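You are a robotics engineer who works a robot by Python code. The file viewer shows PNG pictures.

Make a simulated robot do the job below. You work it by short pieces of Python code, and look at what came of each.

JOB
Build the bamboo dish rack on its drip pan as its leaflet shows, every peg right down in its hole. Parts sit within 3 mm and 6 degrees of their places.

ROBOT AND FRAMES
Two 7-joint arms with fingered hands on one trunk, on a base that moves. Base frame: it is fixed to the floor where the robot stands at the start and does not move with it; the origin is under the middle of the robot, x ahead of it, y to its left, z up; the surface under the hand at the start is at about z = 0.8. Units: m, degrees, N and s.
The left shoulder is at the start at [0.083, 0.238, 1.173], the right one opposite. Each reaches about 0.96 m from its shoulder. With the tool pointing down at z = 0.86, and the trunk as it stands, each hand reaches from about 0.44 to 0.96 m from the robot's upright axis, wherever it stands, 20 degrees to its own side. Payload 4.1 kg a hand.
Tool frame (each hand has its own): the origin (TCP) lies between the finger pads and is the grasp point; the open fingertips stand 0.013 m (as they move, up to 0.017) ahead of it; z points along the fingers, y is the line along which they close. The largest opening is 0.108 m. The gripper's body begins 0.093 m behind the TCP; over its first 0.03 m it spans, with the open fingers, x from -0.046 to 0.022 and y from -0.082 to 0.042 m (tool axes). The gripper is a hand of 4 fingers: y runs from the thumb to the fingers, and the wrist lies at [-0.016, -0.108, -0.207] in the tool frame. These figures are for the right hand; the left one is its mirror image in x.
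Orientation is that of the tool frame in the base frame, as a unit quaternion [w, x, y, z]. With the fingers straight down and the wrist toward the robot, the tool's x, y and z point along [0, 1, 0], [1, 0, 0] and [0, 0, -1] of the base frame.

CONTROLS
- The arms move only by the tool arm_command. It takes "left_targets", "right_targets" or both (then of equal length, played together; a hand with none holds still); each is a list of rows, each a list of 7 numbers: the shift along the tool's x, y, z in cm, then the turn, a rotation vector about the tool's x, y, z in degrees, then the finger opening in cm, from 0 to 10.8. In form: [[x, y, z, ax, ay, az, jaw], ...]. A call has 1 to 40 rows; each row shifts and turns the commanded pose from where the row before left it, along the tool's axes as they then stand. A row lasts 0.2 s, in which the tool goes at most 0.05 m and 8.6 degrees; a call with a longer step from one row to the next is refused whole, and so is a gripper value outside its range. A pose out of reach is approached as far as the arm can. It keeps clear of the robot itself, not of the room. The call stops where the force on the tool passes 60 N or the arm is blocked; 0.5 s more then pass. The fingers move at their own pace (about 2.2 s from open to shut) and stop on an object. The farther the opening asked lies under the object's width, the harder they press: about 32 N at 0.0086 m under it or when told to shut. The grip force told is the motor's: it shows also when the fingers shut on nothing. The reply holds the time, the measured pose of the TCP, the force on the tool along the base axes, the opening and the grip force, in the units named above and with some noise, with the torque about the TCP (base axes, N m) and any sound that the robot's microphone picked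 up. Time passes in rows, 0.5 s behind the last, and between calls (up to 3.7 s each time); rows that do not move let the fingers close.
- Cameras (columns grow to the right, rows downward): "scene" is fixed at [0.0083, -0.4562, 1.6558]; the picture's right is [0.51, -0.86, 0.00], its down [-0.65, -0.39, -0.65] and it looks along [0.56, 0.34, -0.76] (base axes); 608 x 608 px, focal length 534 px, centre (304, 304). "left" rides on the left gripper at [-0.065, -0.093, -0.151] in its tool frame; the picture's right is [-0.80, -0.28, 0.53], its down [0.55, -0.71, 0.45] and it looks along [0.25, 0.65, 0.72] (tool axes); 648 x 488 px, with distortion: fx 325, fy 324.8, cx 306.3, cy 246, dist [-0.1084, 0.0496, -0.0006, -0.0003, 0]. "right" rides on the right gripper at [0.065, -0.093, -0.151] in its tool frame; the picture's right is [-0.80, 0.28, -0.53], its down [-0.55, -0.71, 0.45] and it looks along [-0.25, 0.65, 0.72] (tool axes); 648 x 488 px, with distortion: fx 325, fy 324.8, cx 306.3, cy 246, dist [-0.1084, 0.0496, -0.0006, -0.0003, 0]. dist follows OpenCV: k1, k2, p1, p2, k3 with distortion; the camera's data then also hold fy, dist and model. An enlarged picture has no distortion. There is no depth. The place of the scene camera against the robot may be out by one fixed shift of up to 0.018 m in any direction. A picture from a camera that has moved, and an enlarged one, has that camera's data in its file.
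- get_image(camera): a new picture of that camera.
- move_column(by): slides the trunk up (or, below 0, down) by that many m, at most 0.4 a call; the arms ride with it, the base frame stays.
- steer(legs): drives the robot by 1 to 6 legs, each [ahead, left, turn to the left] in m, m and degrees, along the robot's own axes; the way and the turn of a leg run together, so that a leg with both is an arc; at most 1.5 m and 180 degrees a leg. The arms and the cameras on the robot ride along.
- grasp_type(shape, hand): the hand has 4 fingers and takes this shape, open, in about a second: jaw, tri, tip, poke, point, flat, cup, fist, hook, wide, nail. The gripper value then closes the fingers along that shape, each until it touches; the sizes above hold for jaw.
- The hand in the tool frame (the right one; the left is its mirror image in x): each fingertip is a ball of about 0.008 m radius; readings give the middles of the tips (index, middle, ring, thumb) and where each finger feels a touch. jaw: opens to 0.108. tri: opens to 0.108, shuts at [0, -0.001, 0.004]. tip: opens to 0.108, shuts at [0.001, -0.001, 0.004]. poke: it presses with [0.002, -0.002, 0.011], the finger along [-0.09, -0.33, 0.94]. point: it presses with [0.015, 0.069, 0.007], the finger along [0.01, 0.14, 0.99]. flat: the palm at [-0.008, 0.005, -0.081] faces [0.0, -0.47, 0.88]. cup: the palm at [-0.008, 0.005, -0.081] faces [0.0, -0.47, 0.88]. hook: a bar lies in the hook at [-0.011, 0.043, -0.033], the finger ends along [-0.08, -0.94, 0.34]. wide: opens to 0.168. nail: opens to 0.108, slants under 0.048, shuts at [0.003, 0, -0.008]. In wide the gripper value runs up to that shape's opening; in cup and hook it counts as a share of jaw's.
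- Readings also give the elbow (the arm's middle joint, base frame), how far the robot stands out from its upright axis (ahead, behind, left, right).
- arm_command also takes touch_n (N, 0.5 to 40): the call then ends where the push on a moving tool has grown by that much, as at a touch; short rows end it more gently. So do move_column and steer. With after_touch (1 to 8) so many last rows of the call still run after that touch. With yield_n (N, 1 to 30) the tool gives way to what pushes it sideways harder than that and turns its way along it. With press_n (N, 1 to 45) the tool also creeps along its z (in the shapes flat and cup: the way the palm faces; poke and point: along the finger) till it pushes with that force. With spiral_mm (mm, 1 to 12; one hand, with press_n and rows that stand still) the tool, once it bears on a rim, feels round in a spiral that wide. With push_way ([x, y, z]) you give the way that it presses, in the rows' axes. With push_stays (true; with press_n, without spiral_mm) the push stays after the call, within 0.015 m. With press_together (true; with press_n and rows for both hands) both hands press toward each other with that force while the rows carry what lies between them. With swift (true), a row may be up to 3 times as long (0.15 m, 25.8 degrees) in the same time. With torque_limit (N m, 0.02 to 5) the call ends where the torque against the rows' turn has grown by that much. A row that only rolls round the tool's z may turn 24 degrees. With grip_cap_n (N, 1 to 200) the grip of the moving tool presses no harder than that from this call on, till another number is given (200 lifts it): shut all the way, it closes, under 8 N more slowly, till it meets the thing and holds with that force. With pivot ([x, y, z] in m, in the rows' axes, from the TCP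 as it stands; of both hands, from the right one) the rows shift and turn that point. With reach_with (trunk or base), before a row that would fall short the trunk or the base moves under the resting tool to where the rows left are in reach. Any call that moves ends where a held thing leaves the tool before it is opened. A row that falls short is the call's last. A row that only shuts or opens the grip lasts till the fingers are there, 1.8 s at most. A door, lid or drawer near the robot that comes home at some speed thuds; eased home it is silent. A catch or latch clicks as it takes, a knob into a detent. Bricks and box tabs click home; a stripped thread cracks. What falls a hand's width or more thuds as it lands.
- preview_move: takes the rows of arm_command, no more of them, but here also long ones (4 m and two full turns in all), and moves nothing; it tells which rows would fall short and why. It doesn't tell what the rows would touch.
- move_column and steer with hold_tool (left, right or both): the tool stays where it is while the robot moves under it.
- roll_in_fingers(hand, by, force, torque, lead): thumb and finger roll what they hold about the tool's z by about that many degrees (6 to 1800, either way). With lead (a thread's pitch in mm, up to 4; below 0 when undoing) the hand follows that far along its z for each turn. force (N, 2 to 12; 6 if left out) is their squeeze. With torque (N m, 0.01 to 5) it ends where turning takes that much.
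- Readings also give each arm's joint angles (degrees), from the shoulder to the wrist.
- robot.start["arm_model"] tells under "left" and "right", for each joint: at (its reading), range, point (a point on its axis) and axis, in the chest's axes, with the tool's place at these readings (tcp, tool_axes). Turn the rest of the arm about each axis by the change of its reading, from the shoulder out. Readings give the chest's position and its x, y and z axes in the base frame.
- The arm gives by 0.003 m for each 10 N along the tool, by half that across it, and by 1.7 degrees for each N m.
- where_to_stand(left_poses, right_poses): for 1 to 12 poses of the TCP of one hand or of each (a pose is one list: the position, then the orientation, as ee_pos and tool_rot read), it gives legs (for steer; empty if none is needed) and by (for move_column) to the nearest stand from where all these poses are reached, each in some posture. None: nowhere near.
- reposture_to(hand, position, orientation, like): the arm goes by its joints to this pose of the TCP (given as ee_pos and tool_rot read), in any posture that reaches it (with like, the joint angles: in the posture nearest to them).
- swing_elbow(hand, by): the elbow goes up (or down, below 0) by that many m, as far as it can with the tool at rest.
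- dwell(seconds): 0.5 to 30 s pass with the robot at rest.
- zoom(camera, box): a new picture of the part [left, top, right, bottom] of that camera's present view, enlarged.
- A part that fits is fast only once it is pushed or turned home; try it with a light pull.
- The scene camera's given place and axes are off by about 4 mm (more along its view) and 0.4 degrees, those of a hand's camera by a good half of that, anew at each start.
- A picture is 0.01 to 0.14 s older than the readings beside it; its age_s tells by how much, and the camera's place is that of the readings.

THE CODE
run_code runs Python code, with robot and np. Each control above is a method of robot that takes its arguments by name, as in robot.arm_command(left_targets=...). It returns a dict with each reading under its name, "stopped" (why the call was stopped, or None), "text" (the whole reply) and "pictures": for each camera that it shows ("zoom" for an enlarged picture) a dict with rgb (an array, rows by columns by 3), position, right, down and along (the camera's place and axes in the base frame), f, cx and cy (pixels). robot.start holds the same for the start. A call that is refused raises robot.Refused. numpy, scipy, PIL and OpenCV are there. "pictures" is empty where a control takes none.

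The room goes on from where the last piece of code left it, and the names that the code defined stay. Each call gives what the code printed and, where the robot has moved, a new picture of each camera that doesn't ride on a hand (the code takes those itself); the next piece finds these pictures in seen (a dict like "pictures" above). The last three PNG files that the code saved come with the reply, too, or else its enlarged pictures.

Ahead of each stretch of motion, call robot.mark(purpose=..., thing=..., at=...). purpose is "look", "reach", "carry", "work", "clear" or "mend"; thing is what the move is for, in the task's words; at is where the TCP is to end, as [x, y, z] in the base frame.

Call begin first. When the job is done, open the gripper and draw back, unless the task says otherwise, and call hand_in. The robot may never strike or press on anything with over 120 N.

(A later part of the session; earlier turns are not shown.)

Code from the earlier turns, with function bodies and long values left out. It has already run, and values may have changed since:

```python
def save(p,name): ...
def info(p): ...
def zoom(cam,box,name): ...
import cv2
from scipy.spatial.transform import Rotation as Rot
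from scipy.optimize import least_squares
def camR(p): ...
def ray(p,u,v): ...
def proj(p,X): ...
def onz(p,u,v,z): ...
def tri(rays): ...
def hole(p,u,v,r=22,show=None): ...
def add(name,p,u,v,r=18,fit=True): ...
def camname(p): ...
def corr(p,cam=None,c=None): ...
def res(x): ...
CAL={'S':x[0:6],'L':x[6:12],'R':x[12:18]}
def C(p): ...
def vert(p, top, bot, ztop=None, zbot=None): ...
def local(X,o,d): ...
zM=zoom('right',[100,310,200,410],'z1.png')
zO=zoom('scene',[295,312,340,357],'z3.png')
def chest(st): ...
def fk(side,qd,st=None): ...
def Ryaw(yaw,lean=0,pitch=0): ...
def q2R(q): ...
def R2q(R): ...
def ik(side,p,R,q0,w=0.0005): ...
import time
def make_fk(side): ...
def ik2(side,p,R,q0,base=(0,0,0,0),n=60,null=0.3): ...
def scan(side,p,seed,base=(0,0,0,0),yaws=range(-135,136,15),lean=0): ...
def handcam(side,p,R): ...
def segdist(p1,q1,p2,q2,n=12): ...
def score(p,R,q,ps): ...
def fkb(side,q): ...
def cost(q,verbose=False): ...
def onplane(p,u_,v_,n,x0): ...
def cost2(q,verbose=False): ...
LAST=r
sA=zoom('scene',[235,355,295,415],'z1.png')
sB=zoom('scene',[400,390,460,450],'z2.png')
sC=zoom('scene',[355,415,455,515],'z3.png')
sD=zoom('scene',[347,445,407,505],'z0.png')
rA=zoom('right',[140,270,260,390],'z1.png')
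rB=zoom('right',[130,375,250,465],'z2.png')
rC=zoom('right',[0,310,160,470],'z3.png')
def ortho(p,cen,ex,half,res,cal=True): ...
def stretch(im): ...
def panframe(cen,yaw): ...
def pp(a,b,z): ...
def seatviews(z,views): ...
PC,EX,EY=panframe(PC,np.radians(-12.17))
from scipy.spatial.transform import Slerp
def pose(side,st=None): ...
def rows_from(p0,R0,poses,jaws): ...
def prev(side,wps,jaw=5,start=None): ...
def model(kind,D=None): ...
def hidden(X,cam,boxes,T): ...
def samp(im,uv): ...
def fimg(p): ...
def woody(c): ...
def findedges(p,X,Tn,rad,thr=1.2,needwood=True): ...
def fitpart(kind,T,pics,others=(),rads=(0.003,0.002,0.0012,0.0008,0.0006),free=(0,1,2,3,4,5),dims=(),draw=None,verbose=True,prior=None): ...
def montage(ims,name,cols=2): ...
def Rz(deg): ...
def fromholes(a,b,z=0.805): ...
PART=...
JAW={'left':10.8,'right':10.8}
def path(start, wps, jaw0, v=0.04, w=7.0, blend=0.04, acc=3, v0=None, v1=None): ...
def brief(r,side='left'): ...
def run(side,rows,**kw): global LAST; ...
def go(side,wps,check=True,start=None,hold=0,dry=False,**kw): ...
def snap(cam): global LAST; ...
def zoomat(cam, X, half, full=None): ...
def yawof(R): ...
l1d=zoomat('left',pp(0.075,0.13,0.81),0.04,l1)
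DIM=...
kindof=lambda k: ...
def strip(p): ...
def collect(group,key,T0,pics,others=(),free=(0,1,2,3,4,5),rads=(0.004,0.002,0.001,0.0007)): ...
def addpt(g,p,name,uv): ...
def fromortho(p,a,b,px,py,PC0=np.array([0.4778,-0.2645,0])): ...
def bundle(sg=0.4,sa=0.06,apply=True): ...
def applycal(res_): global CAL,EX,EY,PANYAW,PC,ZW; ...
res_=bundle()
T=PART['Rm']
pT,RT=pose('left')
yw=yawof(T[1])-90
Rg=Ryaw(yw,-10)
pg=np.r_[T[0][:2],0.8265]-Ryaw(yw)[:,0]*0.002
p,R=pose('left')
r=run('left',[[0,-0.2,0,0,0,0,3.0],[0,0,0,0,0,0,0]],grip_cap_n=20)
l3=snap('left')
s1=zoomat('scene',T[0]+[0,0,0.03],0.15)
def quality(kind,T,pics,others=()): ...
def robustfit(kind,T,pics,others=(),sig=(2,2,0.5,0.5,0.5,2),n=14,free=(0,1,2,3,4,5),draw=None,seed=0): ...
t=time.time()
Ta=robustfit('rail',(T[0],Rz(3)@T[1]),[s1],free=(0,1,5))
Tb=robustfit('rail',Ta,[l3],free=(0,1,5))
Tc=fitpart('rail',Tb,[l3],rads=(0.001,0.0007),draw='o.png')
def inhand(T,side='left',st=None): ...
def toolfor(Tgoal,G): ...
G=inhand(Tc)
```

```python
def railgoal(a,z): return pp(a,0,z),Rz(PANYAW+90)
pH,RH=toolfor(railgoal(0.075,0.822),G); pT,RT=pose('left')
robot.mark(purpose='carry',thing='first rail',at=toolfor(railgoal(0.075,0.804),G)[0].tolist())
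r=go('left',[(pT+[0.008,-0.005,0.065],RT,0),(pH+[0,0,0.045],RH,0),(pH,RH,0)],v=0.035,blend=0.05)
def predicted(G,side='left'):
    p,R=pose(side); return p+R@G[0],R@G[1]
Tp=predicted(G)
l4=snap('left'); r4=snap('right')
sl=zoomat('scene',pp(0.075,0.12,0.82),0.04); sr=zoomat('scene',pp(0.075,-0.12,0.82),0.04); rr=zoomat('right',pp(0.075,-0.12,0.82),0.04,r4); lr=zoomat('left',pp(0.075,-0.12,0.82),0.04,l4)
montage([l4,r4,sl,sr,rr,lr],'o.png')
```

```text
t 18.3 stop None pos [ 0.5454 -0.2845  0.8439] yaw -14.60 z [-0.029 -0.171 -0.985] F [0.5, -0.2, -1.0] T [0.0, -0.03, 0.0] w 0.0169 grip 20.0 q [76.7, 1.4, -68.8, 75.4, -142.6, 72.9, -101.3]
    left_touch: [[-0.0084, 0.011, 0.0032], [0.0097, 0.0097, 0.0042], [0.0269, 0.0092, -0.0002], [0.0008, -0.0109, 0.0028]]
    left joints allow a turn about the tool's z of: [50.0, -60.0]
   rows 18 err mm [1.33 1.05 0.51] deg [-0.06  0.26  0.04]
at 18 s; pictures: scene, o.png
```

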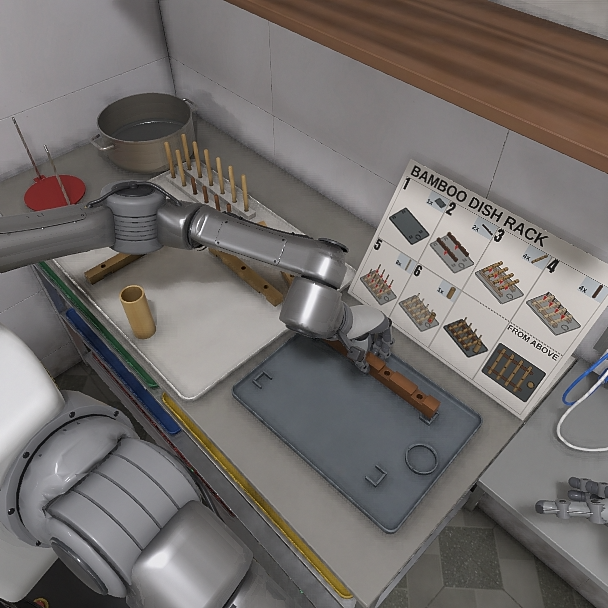

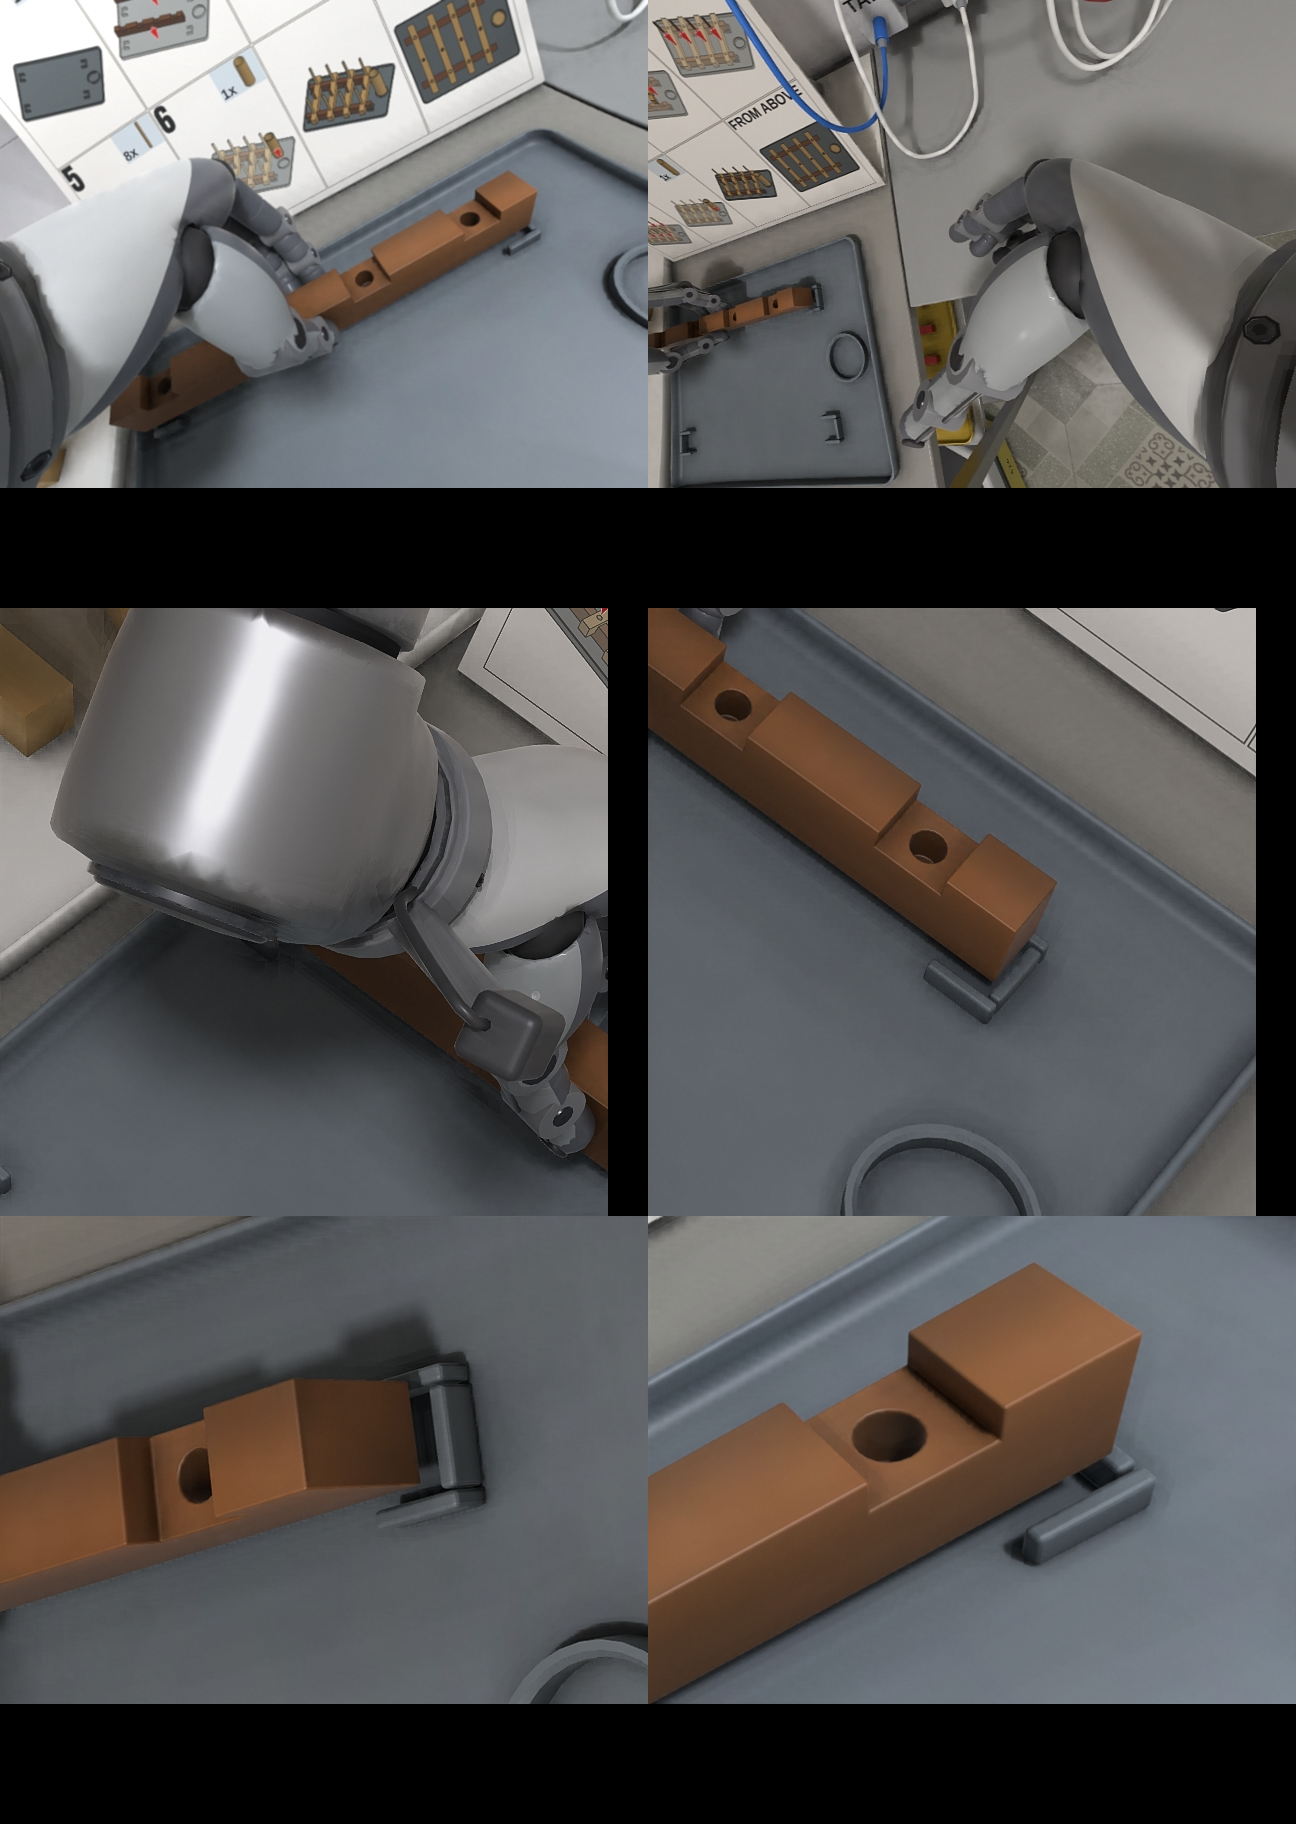

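```python
DIM['pan']=dict(t=0.0036,so=0.0134,b0=0.1215,b1=0.1442,be=0.1423,h=0.0095,A=0.075,rb=-0.18,ri=0.025,ro=0.029,rh=0.0095)
_model0=model
def model(kind,D=None):
    if kind!='pan': return _model0(kind,D)
    D=D or DIM['pan']; boxes=[]; pts=[]; tan=[]; t=D['t']; h=D['h']
    # origin: middle of the seats, at the top of the walls; x across the rails
    def seg(a,b,n):
        a=np.array(a);b=np.array(b); tt=(b-a)/np.linalg.norm(b-a)
        for s in (np.arange(n)+1)/(n+1): pts.append(a+(b-a)*s); tan.append(tt)
    for a in (-D['A'],D['A']):
        for sb in (-1,1):
            for s in (-1,1):
                ys=sorted([sb*D['b0'],sb*D['b1']]); boxes.append(((a+s*D['so']-t/2,ys[0],-h),(a+s*D['so']+t/2,ys[1],0)))
            boxes.append(((a-0.011,sb*D['be']-t/2,-h),(a+0.011,sb*D['be']+t/2,0)))
    for lo,hi in boxes:
        lx=hi[0]-lo[0]>0.01
        for z in (lo[2],hi[2]):
            for y in (lo[1],hi[1]): seg((lo[0],y,z),(hi[0],y,z),8 if lx else 1)
            for x in (lo[0],hi[0]): seg((x,lo[1],z),(x,hi[1],z),1 if lx else 8)
        if not lx:
            for x in (lo[0],hi[0]):
                for y in (lo[1],hi[1]): seg((x,y,lo[2]),(x,y,hi[2]),2)
    for r_ in (D['ri'],D['ro']):
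        for a in np.linspace(0,2*np.pi,40,endpoint=False):
            pts.append(np.array([r_*np.cos(a),D['rb']+r_*np.sin(a),D['rh']-h])); tan.append(np.array([-np.sin(a),np.cos(a),0]))
    return np.array(pts),np.array(tan),np.array(boxes),np.zeros((0,3))
MC={}
def mdl(kind):
    key=(kind,tuple(DIM[kind].values()))
    if key not in MC: MC[key]=model(kind)
    return MC[key]
q=C(sC); rc=[onz(q,*c,ZW) for c in [(308,250),(508,280),(395,169),(420,355)]]; print([((x-PC)@EX,(x-PC)@EY) for x in rc])
def joint(objs,pics,rads=(0.002,0.0012,0.0008,0.0006),sg=1.0,sa=0.1,dims=(),draw=None,verbose=True,g0=None):
    # objs: dict name -> [kind,T,free]; each picture has 'grp'; the scene camera is the reference
    groups=sorted({p.get('grp',p['cam']) for p in pics}-{'S'}); gp={g:np.zeros(6) for g in groups}; gp['S']=np.zeros(6)
    if g0: gp.update({g:v.copy() for g,v in g0.items() if g in gp})
    T={k:(np.array(o[1][0],float),np.array(o[1][1])) for k,o in objs.items()}; TI=dict(T); D=dict(DIM['pan']); U=np.r_[[1e-3]*3,[np.radians(0.1)]*3]
    cams=[strip(p) for p in pics]; G_=[p.get('grp',p['cam']) for p in pics]
    for rad in rads:
        M={k:(model('pan',D) if (o[0]=='pan' and dims) else mdl(o[0])) for k,o in objs.items()}; obs=[]
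        for j,pic in enumerate(pics):
            q=corr(cams[j],pic['cam'],CAL[pic['cam']]+gp[G_[j]]); pic2=dict(q); pic2['_f']=fimg(pic); pic2['cam']='0'; h,w_=pic['_f'].shape[:2]
            for k,o in objs.items():
                pts,tan=M[k][:2]; X=T[k][0]+pts@T[k][1].T; uv=proj(q,X)
                idx=np.where((uv[:,0]>3)&(uv[:,0]<w_-3)&(uv[:,1]>3)&(uv[:,1]<h-3)&((X-q['position'])@q['along']>0.02))[0]
                for k2 in objs:
                    if len(idx): idx=idx[~hidden(X[idx],q['position'],M[k2][2],T[k2])]
                if len(idx) and pic['cam'] in MASK and 'tool' in pic: idx=idx[~masked(pic,X[idx])]
                if len(idx)<3: continue
                e,n,ok,sc,b=findedges(pic2,X[idx],tan[idx]@T[k][1].T,rad,needwood=o[0]!='pan')
                if ok.sum()>2: obs.append((j,k,idx[ok],e[ok],n[ok],sc[ok]))
        fr=[(k,i) for k,o in objs.items() for i in o[2]]
        def unpack(x):
            g2={g:gp[g]+x[6*i:6*i+6]*U for i,g in enumerate(groups)}; g2['S']=gp['S']; o=6*len(groups); V={k:np.zeros(6) for k in objs}
            for (k,i),v in zip(fr,x[o:]): V[k][i]=v
            T2={k:((T[k][0]+V[k][:3]*1e-3,Rot.from_rotvec(V[k][3:]*1e-2).as_matrix()@T[k][1]) if len(objs[k][2]) else T[k]) for k in objs}; D2=dict(D)
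            for k,v in zip(dims,x[o+len(fr):]): D2[k]+=v*1e-3
            return g2,T2,D2
        fs=max(0.15,rad*1e3/4)
        def f(x,raw=False):
            g2,T2,D2=unpack(x); qs=[corr(c,c['cam'],CAL[c['cam']]+g2[g]) for c,g in zip(cams,G_)]
            X={k:T2[k][0]+(model('pan',D2)[0] if (objs[k][0]=='pan' and dims) else M[k][0])@T2[k][1].T for k in objs}
            r=[np.sum((np.atleast_2d(proj(qs[j],X[k][i]))-e)*n,1)/sc*1e3 for j,k,i,e,n,sc in obs]
            if raw: return r
            r=np.concatenate(r); r=np.sign(r)*fs*np.sqrt(np.log1p((r/fs)**2))/0.3
            pr_=[g2[g]/U/np.r_[[sg]*3,[sa*10]*3] for g in groups]+[np.r_[(T2[k][0]-TI[k][0])*1e3/10,Rot.from_matrix(T2[k][1]@TI[k][1].T).as_rotvec()*100/10] for k in objs if len(objs[k][2])]
            return np.concatenate([r]+pr_+[np.array([(D2[k]-DIM['pan'][k])*1e3/3 for k in dims])])
        nx=6*len(groups)+len(fr)+len(dims)
        s=least_squares(f,np.zeros(nx),max_nfev=8,diff_step=None,ftol=1e-4); raw=f(s.x,True); gp,T,D=unpack(s.x)
    if verbose:
        print(' '.join(f"{G_[j]}{j}:{k}:{len(r)}/{np.median(np.abs(r)):.2f}" for (j,k,*_),r in zip(obs,raw)))
        for g in groups: print('  cam',g,(gp[g][:3]*1e3).round(2),np.degrees(gp[g][3:]).round(3))
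        for k,o in objs.items():
            if len(o[2]): print('  ',k,rel(T[k],o[0]))
        if dims: print({k:round(D[k]*1e3,2) for k in dims})
    if draw:
        ims=[np.ascontiguousarray(np.asarray(p['rgb']).astype(np.uint8)).copy() for p in pics]
        for j,k,i,e,n,sc in obs:
            q=corr(cams[j],cams[j]['cam'],CAL[cams[j]['cam']]+gp[G_[j]]); pts=(model('pan',D) if objs[k][0]=='pan' else M[k])[0]
            for a in np.atleast_2d(proj(q,T[k][0]+pts[i]@T[k][1].T)): cv2.circle(ims[j],(int(round(a[0]*16)),int(round(a[1]*16))),14,(255,60,60) if objs[k][0]=='pan' else (0,255,0),-1,cv2.LINE_AA,4)
        montage(ims,draw)
    return T,gp,D
CAL['0']=np.zeros(6); MASK={}
def rel(T,kind=''):
    v=T[0]-PC; y,pt,ro=Rot.from_matrix(Rz(-PANYAW)@T[1]).as_euler('ZYX',degrees=True)
    return 'a %.2f b %.2f z %.2f | yaw %.2f pitch %.2f roll %.2f'%(v@EX*1e3,v@EY*1e3,v[2]*1e3,y,pt,ro)
DIM['pan']['rb']=float(np.mean([(x-PC)@EY for x in rc]))
for p_ in (rA,rB,rC): p_['grp']='R1'
zM['grp']='R0'; l1d['grp']='L1'
TP=(pp(0,0,ZW),Rz(PANYAW))
Tj,gp,D=joint({'pan':['pan',TP,(0,1,2,5)]},[sA,zO,sD,sB,sC,rA,rB,zM,l1d],dims=('t','so','b0','b1','be','h','A','rb','ri','ro','rh'),draw='o.png',rads=(0.0012,0.0008,0.0006),sg=0.5)
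```

```text
[(np.float64(-0.016447923737668915), np.float64(-0.14869334193708283)), (np.float64(0.013808114610622485), np.float64(-0.19329996834339494)), (np.float64(0.01950728685752052), np.float64(-0.15212443835139797)), (np.float64(-0.02004029632163319), np.float64(-0.1880995411430054))]
S0:pan:89/0.11 S1:pan:86/0.09 S2:pan:97/0.11 S3:pan:112/0.10 S4:pan:209/0.09 R15:pan:149/0.07 R16:pan:106/0.09 R07:pan:73/0.07 L18:pan:85/0.09
  cam L1 [0.23 0.05 0.03] [-0.016  0.045  0.016]
  cam R0 [ 0.11  0.31 -0.03] [-0.073  0.022 -0.049]
  cam R1 [-0.11  0.16  0.48] [0.011 0.037 0.038]
   pan a -0.27 b -0.25 z 814.12 | yaw -0.02 pitch 0.00 roll 0.00
{'t': np.float64(3.59), 'so': np.float64(13.48), 'b0': np.float64(122.14), 'b1': np.float64(144.07), 'be': np.float64(142.34), 'h': np.float64(7.81), 'A': np.float64(74.97), 'rb': np.float64(-169.81), 'ri': np.float64(24.87), 'ro': np.float64(28.86), 'rh': np.float64(7.88)}
at 18 s; pictures: none, as the robot has not moved
```

```python
DIM['pan']=dict(D); TP=Tj['pan']; PANYAW=yawof(TP[1]); ZW=TP[0][2]; PC,EX,EY=panframe([TP[0][0],TP[0][1],0],np.radians(PANYAW)); ZF=ZW-0.008
print(PC,PANYAW,ZW)
ll=zoomat('left',pp(0.075,0.125,0.82),0.04,l4); lg=zoomat('left',pp(0.03,-0.14,0.815),0.07,l4); rg=zoomat('right',pp(0.0,-0.14,0.815),0.1,r4); rm=zoomat('right',pp(0.075,0.0,0.83),0.06,r4); sm=zoomat('scene',pp(0.075,-0.06,0.83),0.1)
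Tp=predicted(G); print('pred',rel(Tp))
Ta=robustfit('rail',Tp,[sr,sm,rr],n=8); print(rel(Ta))
t=time.time()
Tj,gp,_=joint({'pan':['pan',TP,()],'r':['rail',Ta,range(6)]},[sr,sm,rr,rg,rm,lr,ll,lg],rads=(0.003,0.002,0.0012,0.0008,0.0006)); print(time.time()-t)
Tj,gp,_=joint({'pan':['pan',TP,()],'r':['rail',Tj['r'],range(6)]},[sr,rg,ll,lg],rads=(0.0006,),g0=gp,draw='o2.png')
```

```text
[ 0.474  -0.2699  0.    ] -12.144086208358583 0.8141199869864744
pred a 76.26 b 1.54 z 822.49 | yaw 90.05 pitch 0.12 roll 0.24
score 762
rail [ 0.5454 -0.2852  0.8245] yaw 79.22 pitch -2.09 roll 0.78 n [196, 214, 118] med 0.08 mm 
a 73.04 b 0.07 z 824.53 | yaw 91.36 pitch -2.09 roll 0.78
S0:pan:98/0.12 S0:r:196/0.08 S1:pan:69/0.13 S1:r:215/0.09 R2:pan:93/0.19 R2:r:121/0.08 R3:pan:224/0.13 R3:r:195/0.10 R4:pan:13/0.10 R4:r:237/0.08 L5:pan:38/0.19 L5:r:108/0.09 L6:pan:36/0.15 L6:r:99/0.08 L7:pan:57/0.08 L7:r:196/0.05
  cam L [-1.03 -1.25 -1.7 ] [ 0.034  0.024 -0.051]
  cam R [-0.15  0.51  0.02] [ 0.089 -0.051  0.018]
   r a 73.75 b 0.10 z 823.30 | yaw 91.12 pitch -1.56 roll 0.64
2.0006344318389893
S0:pan:98/0.12 S0:r:196/0.08 R1:pan:224/0.13 R1:r:195/0.09 L2:pan:36/0.13 L2:r:100/0.08 L3:pan:58/0.09 L3:r:197/0.06
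  cam L [-1.01 -1.27 -1.67] [ 0.025  0.023 -0.056]
  cam R [-0.21  0.41  0.17] [ 0.073 -0.05   0.007]
   r a 73.78 b 0.09 z 823.27 | yaw 91.12 pitch -1.55 roll 0.58
at 18 s; pictures: o2.png
```

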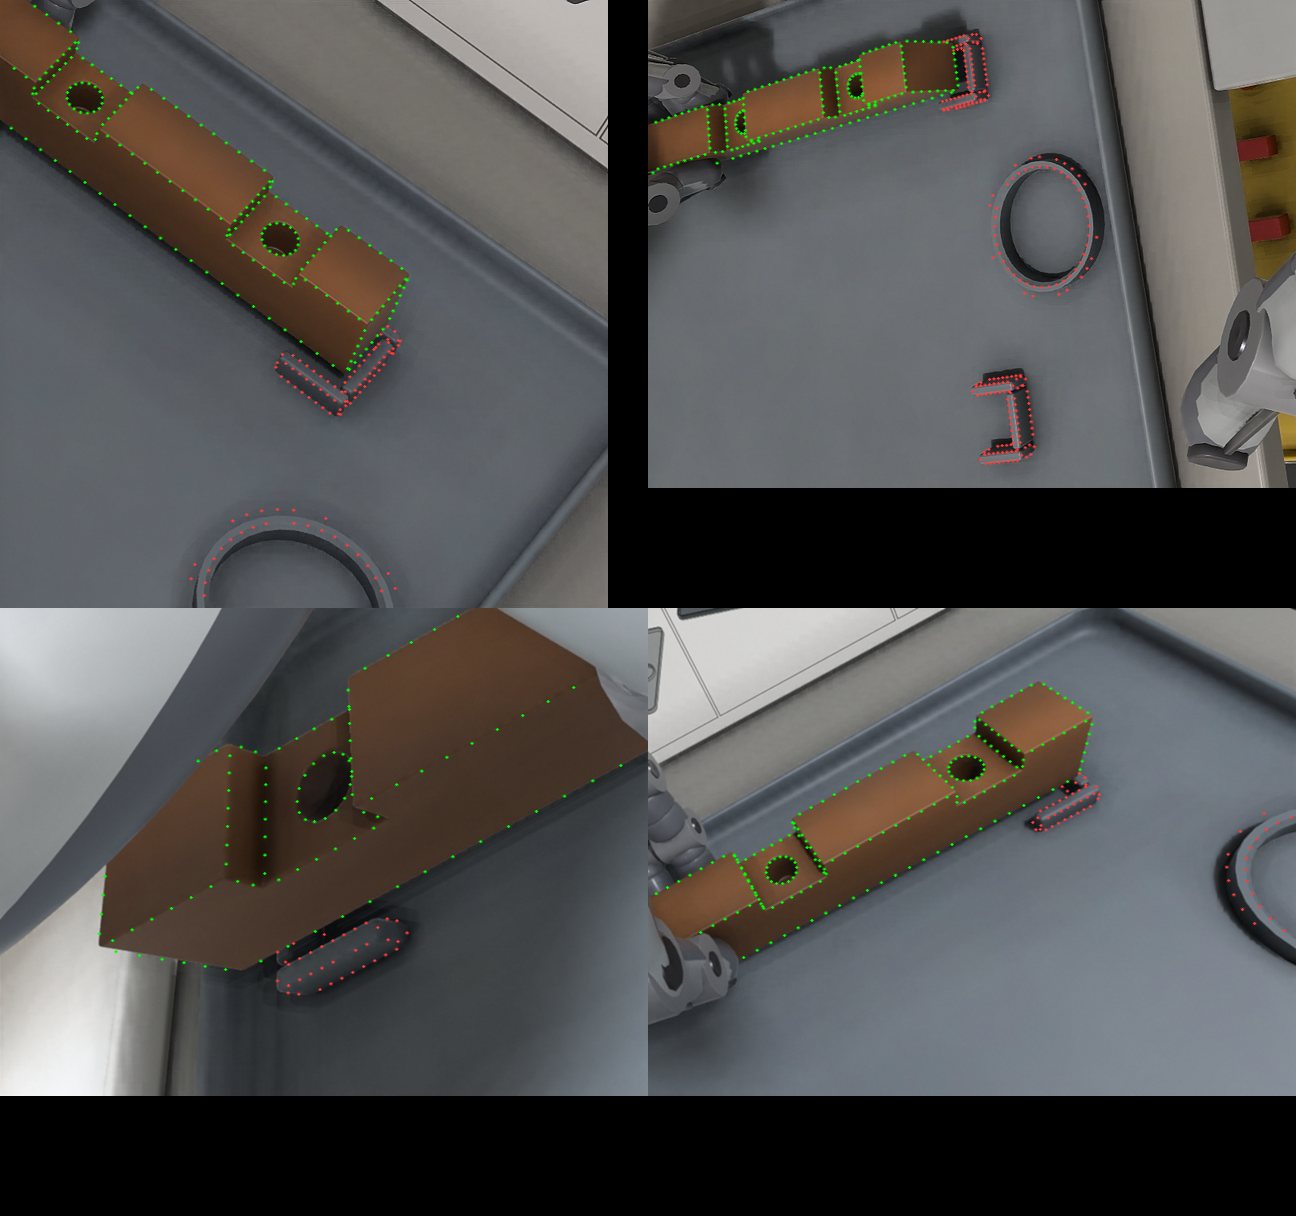

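```python
DIM['pan'].update(rb=-0.172,ri=0.0245,ro=0.0282)
Tk,gk,D=joint({'pan':['pan',TP,(0,1,2,5)]},[sA,zO,sD,sB,sC,rA,rB,zM,l1d],dims=('t','so','b0','b1','be','h','A','rb','ri','ro','rh'),rads=(0.0015,0.001,0.0008,0.0006),sg=0.5)
DIM['pan']=dict(D); TP=Tk['pan']; PANYAW=yawof(TP[1]); ZW=TP[0][2]; PC,EX,EY=panframe([TP[0][0],TP[0][1],0],np.radians(PANYAW)); ZF=ZW-0.008
Tj,gp,_=joint({'pan':['pan',TP,()],'r':['rail',Tj['r'],range(6)]},[sr,sm,rr,rg,rm,lr,ll,lg],rads=(0.0012,0.0008,0.0006),g0=gp)
_=joint({'pan':['pan',TP,()],'r':['rail',Tj['r'],range(6)]},[sC,rg],rads=(0.0006,),g0=gp,draw='o2.png',verbose=False)
```

```text
S0:pan:89/0.10 S1:pan:87/0.09 S2:pan:95/0.11 S3:pan:113/0.11 S4:pan:212/0.13 R15:pan:150/0.12 R16:pan:105/0.13 R07:pan:84/0.09 L18:pan:84/0.08
  cam L1 [0.21 0.1  0.06] [-0.024  0.037  0.02 ]
  cam R0 [-0.08  0.49 -0.14] [-0.116 -0.024 -0.045]
  cam R1 [-0.16  0.13  0.51] [0.016 0.047 0.033]
   pan a 0.05 b 0.03 z 814.01 | yaw 0.00 pitch 0.00 roll 0.00
{'t': np.float64(3.58), 'so': np.float64(13.48), 'b0': np.float64(122.13), 'b1': np.float64(144.08), 'be': np.float64(142.36), 'h': np.float64(7.81), 'A': np.float64(74.99), 'rb': np.float64(-170.78), 'ri': np.float64(24.4), 'ro': np.float64(28.31), 'rh': np.float64(5.82)}
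S0:pan:103/0.14 S0:r:196/0.08 S1:pan:69/0.14 S1:r:215/0.09 R2:pan:92/0.20 R2:r:121/0.08 R3:pan:235/0.16 R3:r:195/0.10 R4:pan:12/0.10 R4:r:237/0.08 L5:pan:39/0.16 L5:r:108/0.09 L6:pan:37/0.16 L6:r:99/0.08 L7:pan:52/0.16 L7:r:196/0.05
  cam L [-0.99 -1.17 -1.56] [ 0.042  0.006 -0.051]
  cam R [-0.04  0.29  0.13] [ 0.076 -0.058  0.008]
   r a 73.78 b 0.11 z 823.16 | yaw 91.13 pitch -1.58 roll 0.64
at 18 s; pictures: o2.png
```

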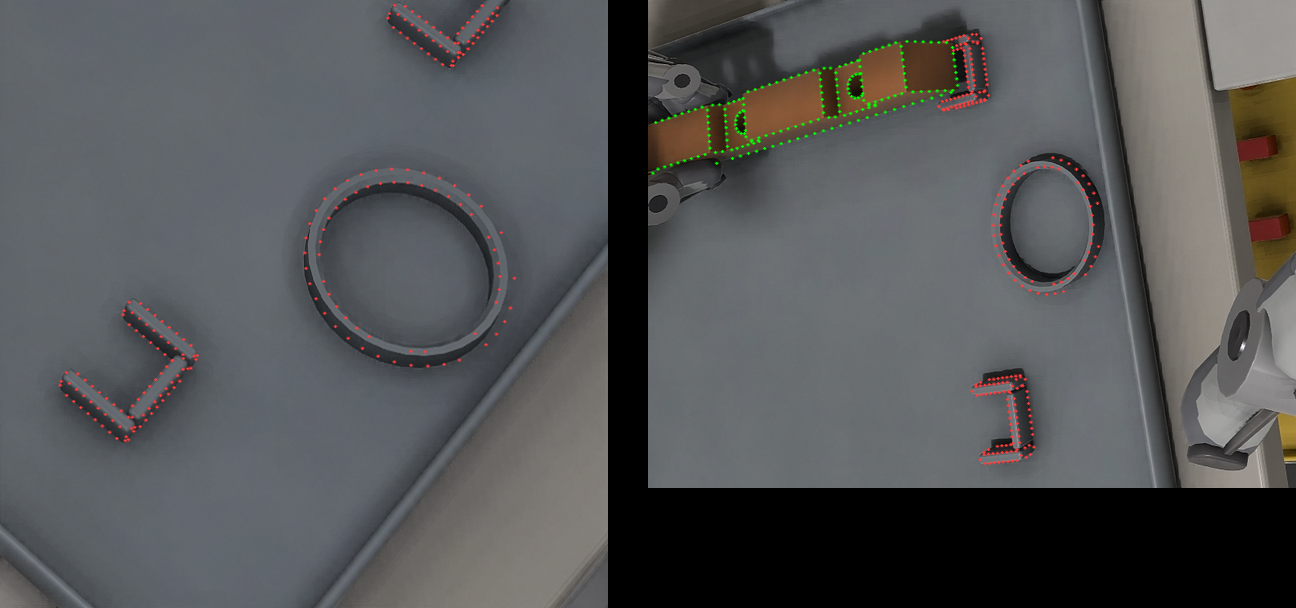

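```python
DIM['pan'].update(rb=-0.170,ri=0.023,ro=0.0268,rh=0.0079)
Tk,gk,D=joint({'pan':['pan',TP,(0,1,2,5)]},[sA,zO,sD,sB,sC,rA,rB,zM,l1d],dims=('t','so','b0','b1','be','h','A','rb','ri','ro','rh'),rads=(0.001,0.0008,0.0006),sg=0.5)
DIM['pan']=dict(D); TP=Tk['pan']; PANYAW=yawof(TP[1]); ZW=TP[0][2]; PC,EX,EY=panframe([TP[0][0],TP[0][1],0],np.radians(PANYAW)); ZF=ZW-0.008
Tj,gp,_=joint({'pan':['pan',TP,()],'r':['rail',Tj['r'],range(6)]},[sr,sm,rr,rg,rm,lr,ll,lg],rads=(0.0012,0.0008,0.0006),g0=gp)
_=joint({'pan':['pan',TP,()],'r':['rail',Tj['r'],range(6)]},[sC,rg],rads=(0.0006,),g0=gp,draw='o2.png',verbose=False)
def refresh():
    global LAST
    return LAST
def shiftpart(Tnow,Tgoal,side='left',n=3,hold=0,**kw):
    # move the tool so that the held part goes from its measured pose to the goal
    G=inhand(Tnow,side); p,R=toolfor(Tgoal,G); p0,R0=pose(side); sl=Slerp([0,1],Rot.from_matrix([R0,R]))
    ss=[(1-np.cos(np.pi*(i+1)/n))/2 for i in range(n)]; poses=[(p0+(p-p0)*s,sl(s).as_matrix()) for s in ss]
    rows=rows_from(p0,R0,poses,[JAW[side]]*n)+[[0,0,0,0,0,0,JAW[side]]]*hold; r=run(side,rows,**kw); pe,Re=pose(side)
    print('   err mm',((pe-p)*1e3).round(2),'deg',np.degrees(Rot.from_matrix(Re@R.T).as_rotvec()).round(2)); return G
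G=shiftpart(Tj['r'],railgoal(0.075,ZW+0.0025))
def railpics(a):
    l=snap('left'); r=snap('right')
    return [zoomat('scene',pp(a,-0.12,0.82),0.04),zoomat('scene',pp(a,-0.03,0.83),0.13),zoomat('right',pp(a,-0.12,0.82),0.04,r),zoomat('right',pp(0.0,-0.14,0.815),0.1,r),zoomat('right',pp(a,0.03,0.83),0.06,r),
            zoomat('left',pp(a,-0.12,0.82),0.04,l),zoomat('left',pp(a,0.125,0.82),0.04,l),zoomat('left',pp(a*0.4,-0.14,0.815),0.07,l)]
pics=railpics(0.075); Tp=predicted(G); print('pred',rel(Tp))
Tj,gp,_=joint({'pan':['pan',TP,()],'r':['rail',Tp,range(6)]},pics,rads=(0.003,0.002,0.0012,0.0008,0.0006))
montage([pics[0],pics[2],pics[5],pics[6]],'o.png')
```

```text
S0:pan:89/0.12 S1:pan:86/0.08 S2:pan:95/0.11 S3:pan:115/0.09 S4:pan:221/0.09 R15:pan:159/0.09 R16:pan:106/0.11 R07:pan:69/0.11 L18:pan:84/0.08
  cam L1 [0.24 0.04 0.04] [-0.012  0.047  0.017]
  cam R0 [ 0.25  0.16 -0.02] [-0.035  0.061 -0.044]
  cam R1 [-0.01  0.15  0.43] [0.006 0.025 0.038]
   pan a -0.09 b -0.06 z 814.17 | yaw -0.00 pitch 0.00 roll 0.00
{'t': np.float64(3.57), 'so': np.float64(13.47), 'b0': np.float64(122.12), 'b1': np.float64(144.06), 'be': np.float64(142.34), 'h': np.float64(7.79), 'A': np.float64(74.97), 'rb': np.float64(-169.79), 'ri': np.float64(22.8), 'ro': np.float64(26.9), 'rh': np.float64(7.74)}
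S0:pan:106/0.11 S0:r:196/0.07 S1:pan:69/0.13 S1:r:215/0.09 R2:pan:96/0.18 R2:r:121/0.08 R3:pan:241/0.14 R3:r:195/0.10 R4:pan:12/0.08 R4:r:237/0.08 L5:pan:39/0.17 L5:r:108/0.09 L6:pan:37/0.16 L6:r:99/0.08 L7:pan:56/0.06 L7:r:195/0.05
  cam L [-1.11 -1.25 -1.82] [ 0.04   0.042 -0.053]
  cam R [-0.15  0.57 -0.09] [ 0.095 -0.051  0.017]
   r a 73.75 b 0.10 z 823.38 | yaw 91.11 pitch -1.56 roll 0.64
t 19.4 stop None pos [ 0.5464 -0.2858  0.8362] yaw -15.67 z [-0.025 -0.198 -0.98 ] F [-0.1, -0.2, -0.5] T [0.02, -0.01, 0.01] w 0.0168 grip 20.2 q [75.6, 2.1, -69.4, 76.1, -143.8, 70.3, -101.0]
    left_touch: [[-0.0087, 0.0111, 0.0035], [0.0099, 0.0103, 0.0044], [0.0263, 0.0088, -0.0013], [0.0006, -0.0106, 0.0025]]
    left joints allow a turn about the tool's z of: [50.0, -60.0]
   err mm [-0.11 -1.54 -0.95] deg [ 0.03 -0.14  0.02]
pred a 75.27 b -1.51 z 815.72 | yaw 90.02 pitch -0.06 roll -0.13
S0:pan:108/0.08 S0:r:197/0.10 S1:pan:98/0.14 S1:r:214/0.12 R2:pan:97/0.17 R2:r:128/0.08 R3:pan:241/0.15 R3:r:217/0.10 R4:pan:27/0.20 R4:r:234/0.09 L5:pan:36/0.14 L5:r:109/0.08 L6:pan:35/0.24 L6:r:97/0.11 L7:pan:55/0.21 L7:r:194/0.06
  cam L [-1.69 -0.4  -1.69] [ 0.021 -0.058 -0.028]
  cam R [ 0.15  0.65 -0.01] [ 0.124 -0.109 -0.002]
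   r a 75.51 b -0.26 z 816.10 | yaw 89.92 pitch -0.07 roll -0.32
at 19 s; pictures: scene, o2.png, o.png
```

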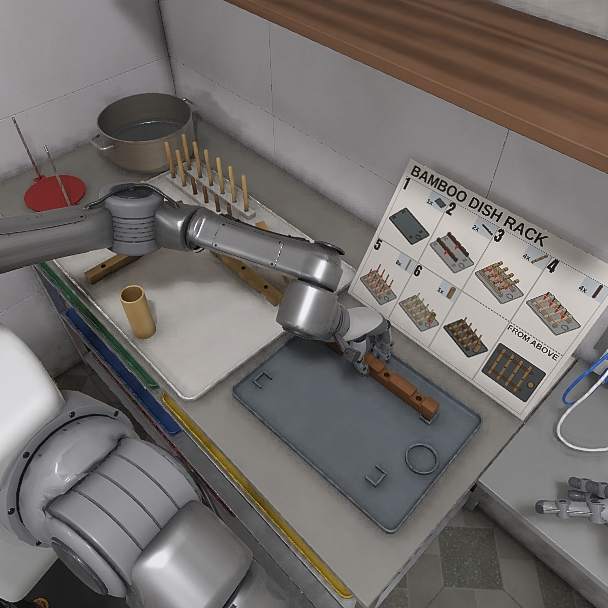

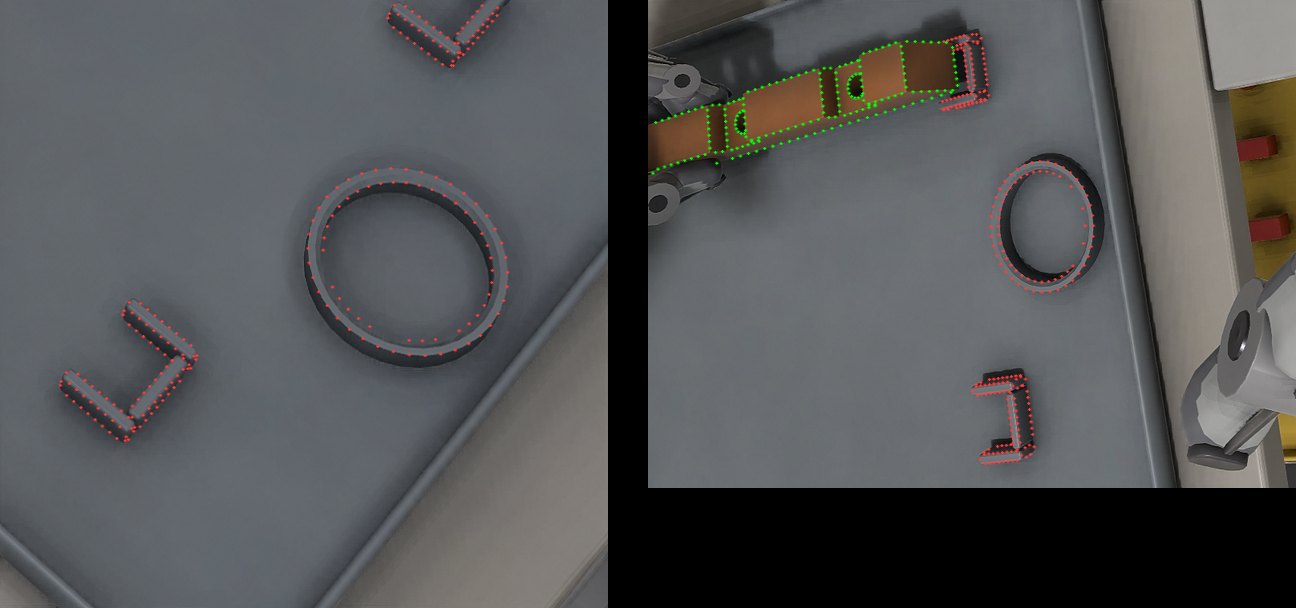

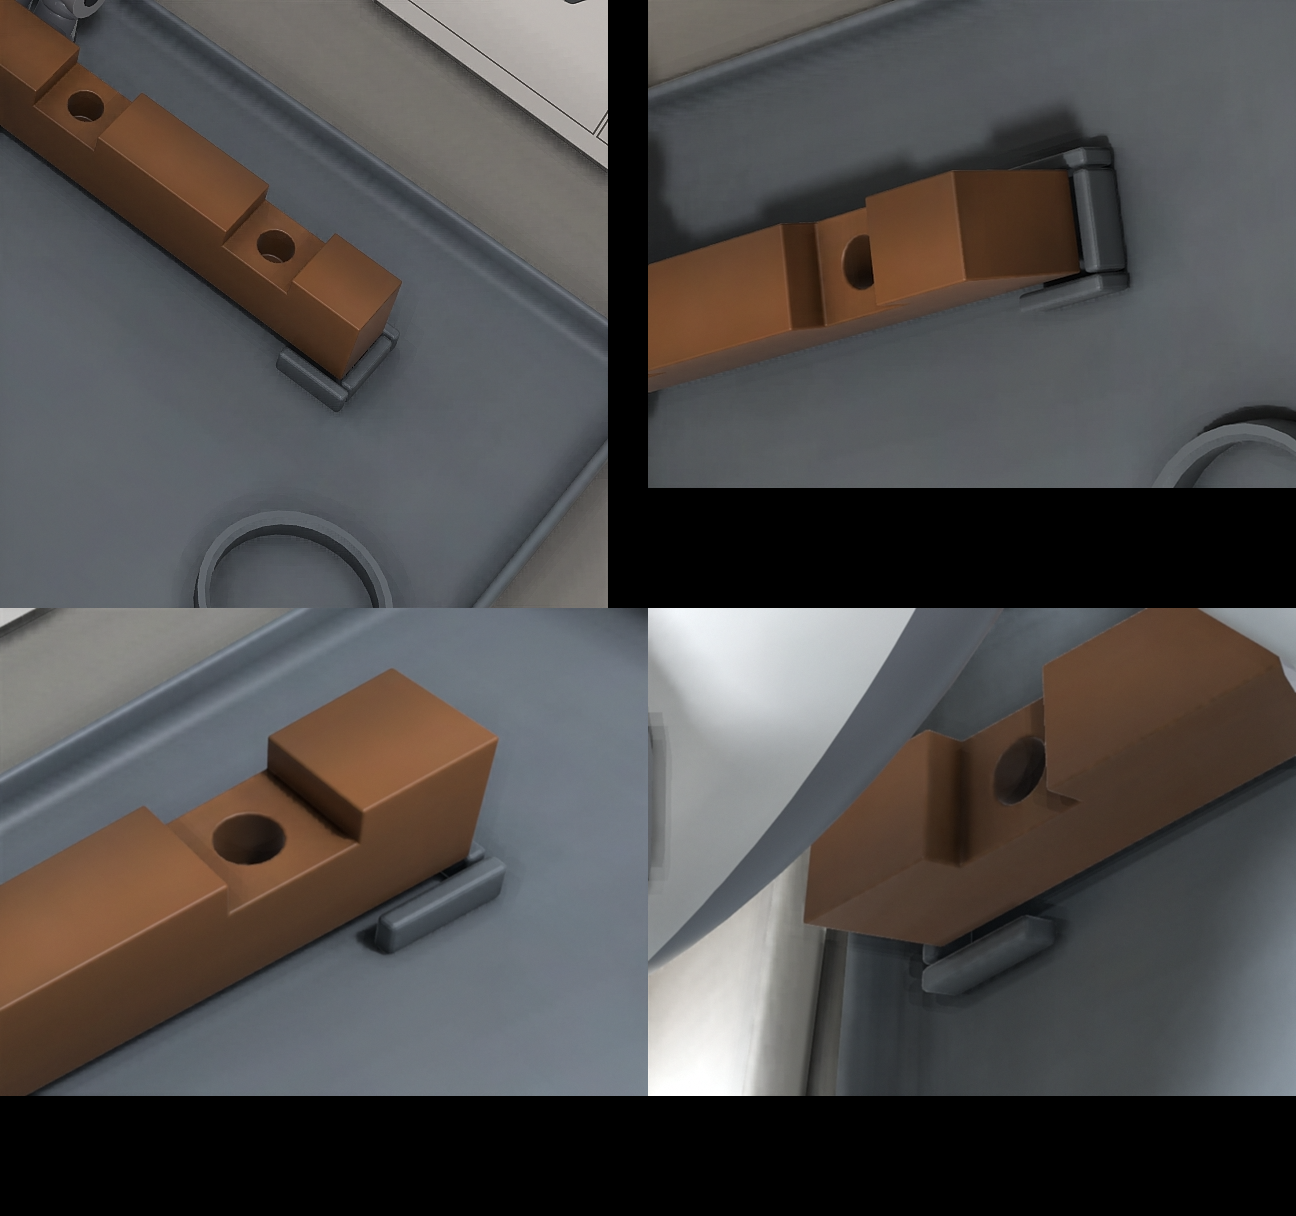

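```python
def insert(Tnow,Tgoal,zend,side='left',first=0.001,step=0.0025,touch=4,**kw):
    G=inhand(Tnow,side); p0,R0=pose(side); z0=Tnow[0][2]-first
    zs=np.linspace(z0,zend,int(np.ceil((z0-zend)/step))+1)
    poses=[toolfor((np.r_[Tgoal[0][:2],z],Tgoal[1]),G) for z in zs]; poses=[poses[0]]+poses
    rows=rows_from(p0,R0,poses,[JAW[side]]*len(poses)); r=run(side,rows,touch_n=touch,**kw)
    print('   part by readings',rel(predicted(G,side))); return G
G=insert(Tj['r'],railgoal(0.075,0),ZF-0.002)
pics=railpics(0.075); Tp=predicted(G)
Tj,gp,_=joint({'pan':['pan',TP,()],'r':['rail',Tp,range(6)]},pics,rads=(0.003,0.002,0.0012,0.0008,0.0006))
montage([pics[0],pics[2],pics[5],pics[6]],'o.png')
```

```text
t 21.4 stop stopped in row 7 (left hand): the force on the tool changed by as much as was asked; the commanded pose now lies on the row's line, as far along as the tool got pos [ 0.5469 -0.284   0.8299] yaw -15.36 z [-0.028 -0.203 -0.979] F [0.6, 1.5, 0.3] T [-0.01, 0.01, 0.04] w 0.0172 grip 20.0 q [75.1, 2.1, -69.7, 75.6, -143.7, 69.6, -100.9]
    left_touch: [[-0.0085, 0.0107, 0.0037], [0.0106, 0.0104, 0.0043], [0.0264, 0.0095, -0.0004], [0.0005, -0.0123, 0.0025]]
    left joints allow a turn about the tool's z of: [50.0, -60.0]
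    stopped in row 7 (left hand): the force on the tool changed by as much as was asked; the commanded pose now lies on the row's line, as far along as the tool got
   part by readings a 75.56 b 1.50 z 809.80 | yaw 90.23 pitch 0.27 roll -0.15
S0:pan:107/0.09 S0:r:195/0.09 S1:pan:95/0.12 S1:r:212/0.10 R2:pan:95/0.17 R2:r:130/0.09 R3:pan:240/0.15 R3:r:227/0.10 R4:pan:36/0.21 R4:r:217/0.08 L5:pan:35/0.11 L5:r:106/0.11 L6:pan:33/0.16 L6:r:95/0.09 L7:pan:54/0.09 L7:r:184/0.08
  cam L [-0.5  -1.95 -3.1 ] [ 0.064  0.122 -0.016]
  cam R [ 0.36  0.69 -0.25] [ 0.14  -0.112  0.008]
   r a 75.08 b -0.57 z 810.25 | yaw 89.80 pitch 1.54 roll -0.40
at 21 s; pictures: scene, o.png
```

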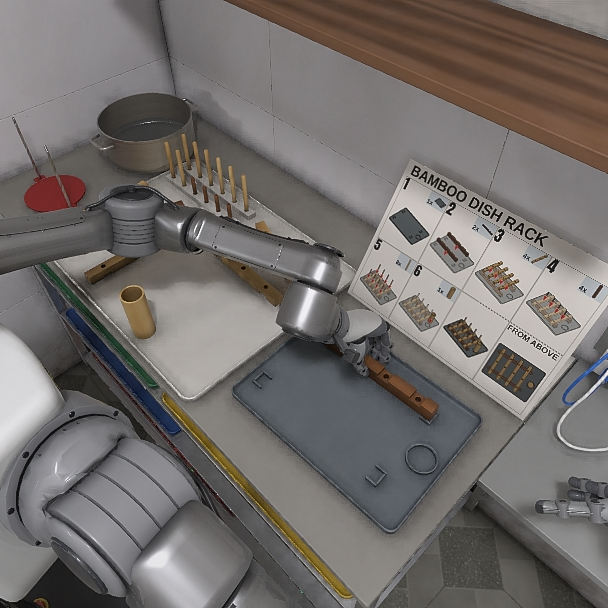

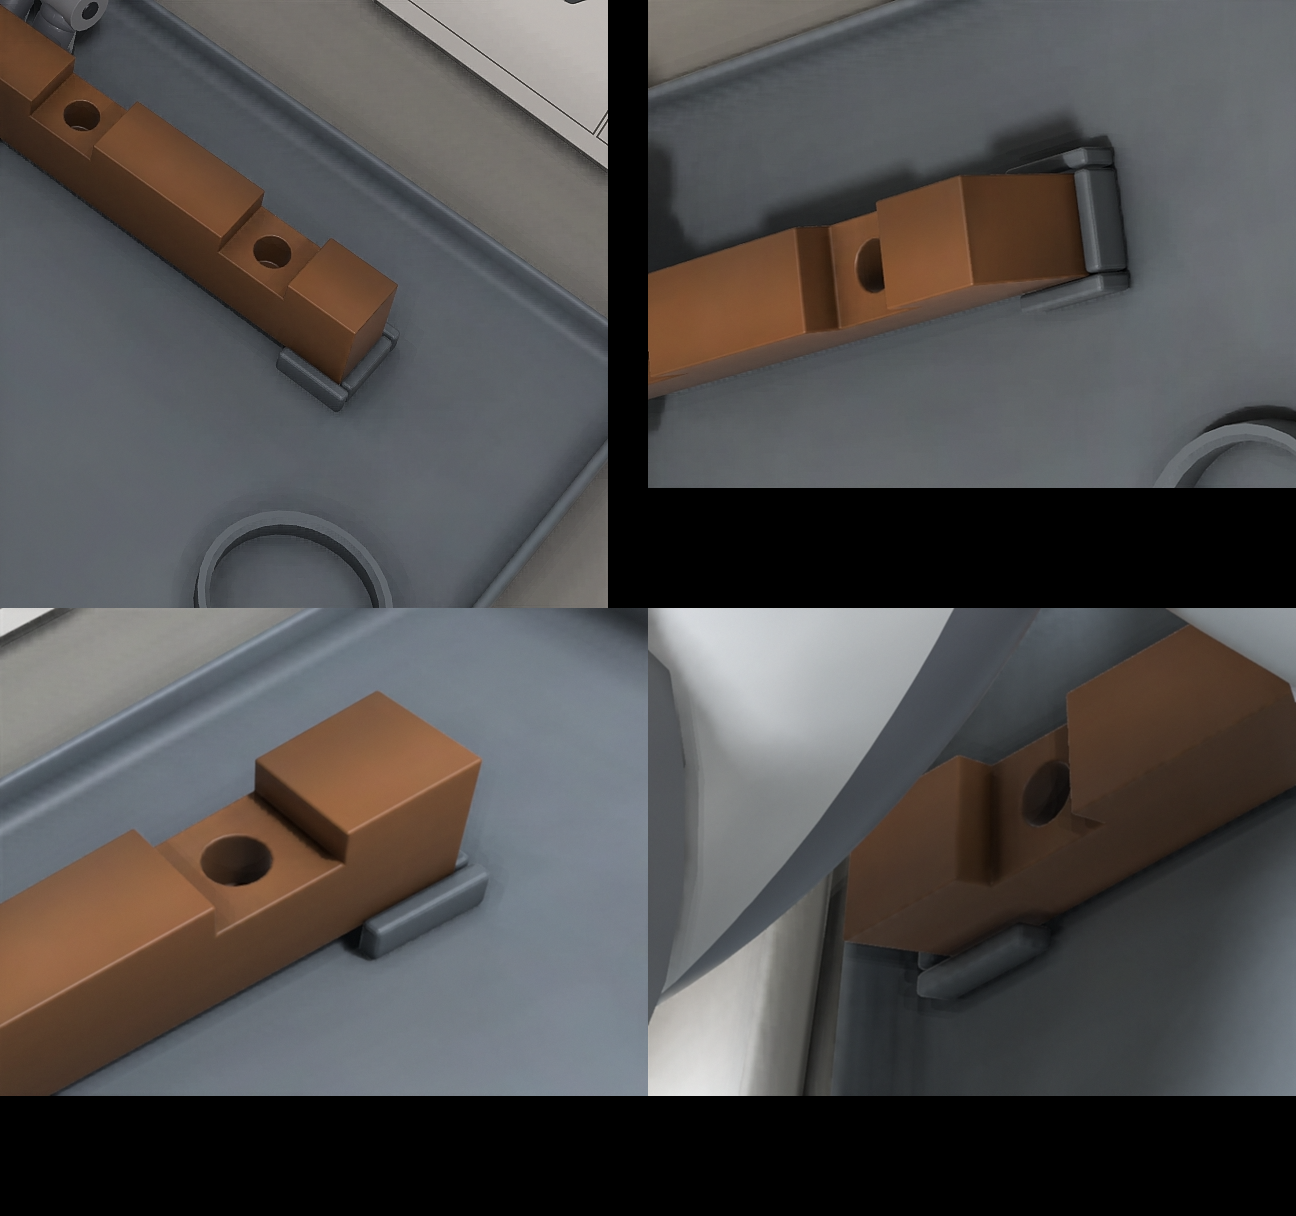

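```python
robot.mark(purpose='carry',thing='first rail',at=(pose('left')[0]-[0,0,0.004]).tolist())
Tn=Tj['r']; G=inhand(Tn); p0,R0=pose('left')
def Tgoal_(a,b,z,yaw,pitch,roll=0): return pp(a*1e-3,b*1e-3,z*1e-3),Rz(PANYAW)@Rot.from_euler('ZYX',[yaw,pitch,roll],degrees=True).as_matrix()
gs=[Tgoal_(75.15,0.4,810.4,90.0,1.5,-0.4)]*2+[Tgoal_(75.1,0.3,808.3,90,0.8,-0.2),Tgoal_(75.1,0.2,806.3,90,0.2),Tgoal_(75.1,0.2,805,90,0.1)]
rows=rows_from(p0,R0,[toolfor(g,G) for g in gs],[0]*len(gs)); r=run('left',rows,touch_n=5)
pics=railpics(0.075); Tp=predicted(G); print(rel(Tp))
Tj,gp,_=joint({'pan':['pan',TP,()],'r':['rail',Tp,range(6)]},pics,rads=(0.003,0.002,0.0012,0.0008,0.0006))
montage([pics[0],pics[2],pics[5],pics[6]],'o.png')
```

```text
t 22.9 stop None pos [ 0.5461 -0.2857  0.8259] yaw -15.12 z [-0.035 -0.174 -0.984] F [1.0, 0.0, 3.7] T [0.02, -0.02, 0.03] w 0.0173 grip 20.0 q [75.6, 1.2, -70.1, 73.9, -143.0, 70.3, -101.7]
    left_touch: [[-0.0092, 0.0107, 0.0038], [0.0096, 0.01, 0.0031], [0.0275, 0.009, -0.0001], [0.0008, -0.0111, 0.003]]
    left joints allow a turn about the tool's z of: [50.0, -60.0]
a 74.39 b -1.86 z 806.19 | yaw 90.09 pitch -0.02 roll 0.41
S0:pan:107/0.10 S0:r:185/0.09 S1:pan:94/0.14 S1:r:207/0.08 R2:pan:95/0.18 R2:r:140/0.08 R3:pan:240/0.16 R3:r:216/0.10 R4:pan:37/0.18 R4:r:213/0.09 L5:pan:35/0.11 L5:r:103/0.11 L6:pan:33/0.12 L6:r:94/0.09 L7:pan:48/0.06 L7:r:183/0.06
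  cam L [-0.57 -1.01  0.17] [-0.017  0.018 -0.103]
  cam R [ 0.18  0.72 -0.22] [ 0.145 -0.11   0.002]
   r a 75.26 b -0.19 z 806.49 | yaw 89.87 pitch 0.07 roll 0.04
at 23 s; pictures: scene, o.png
```

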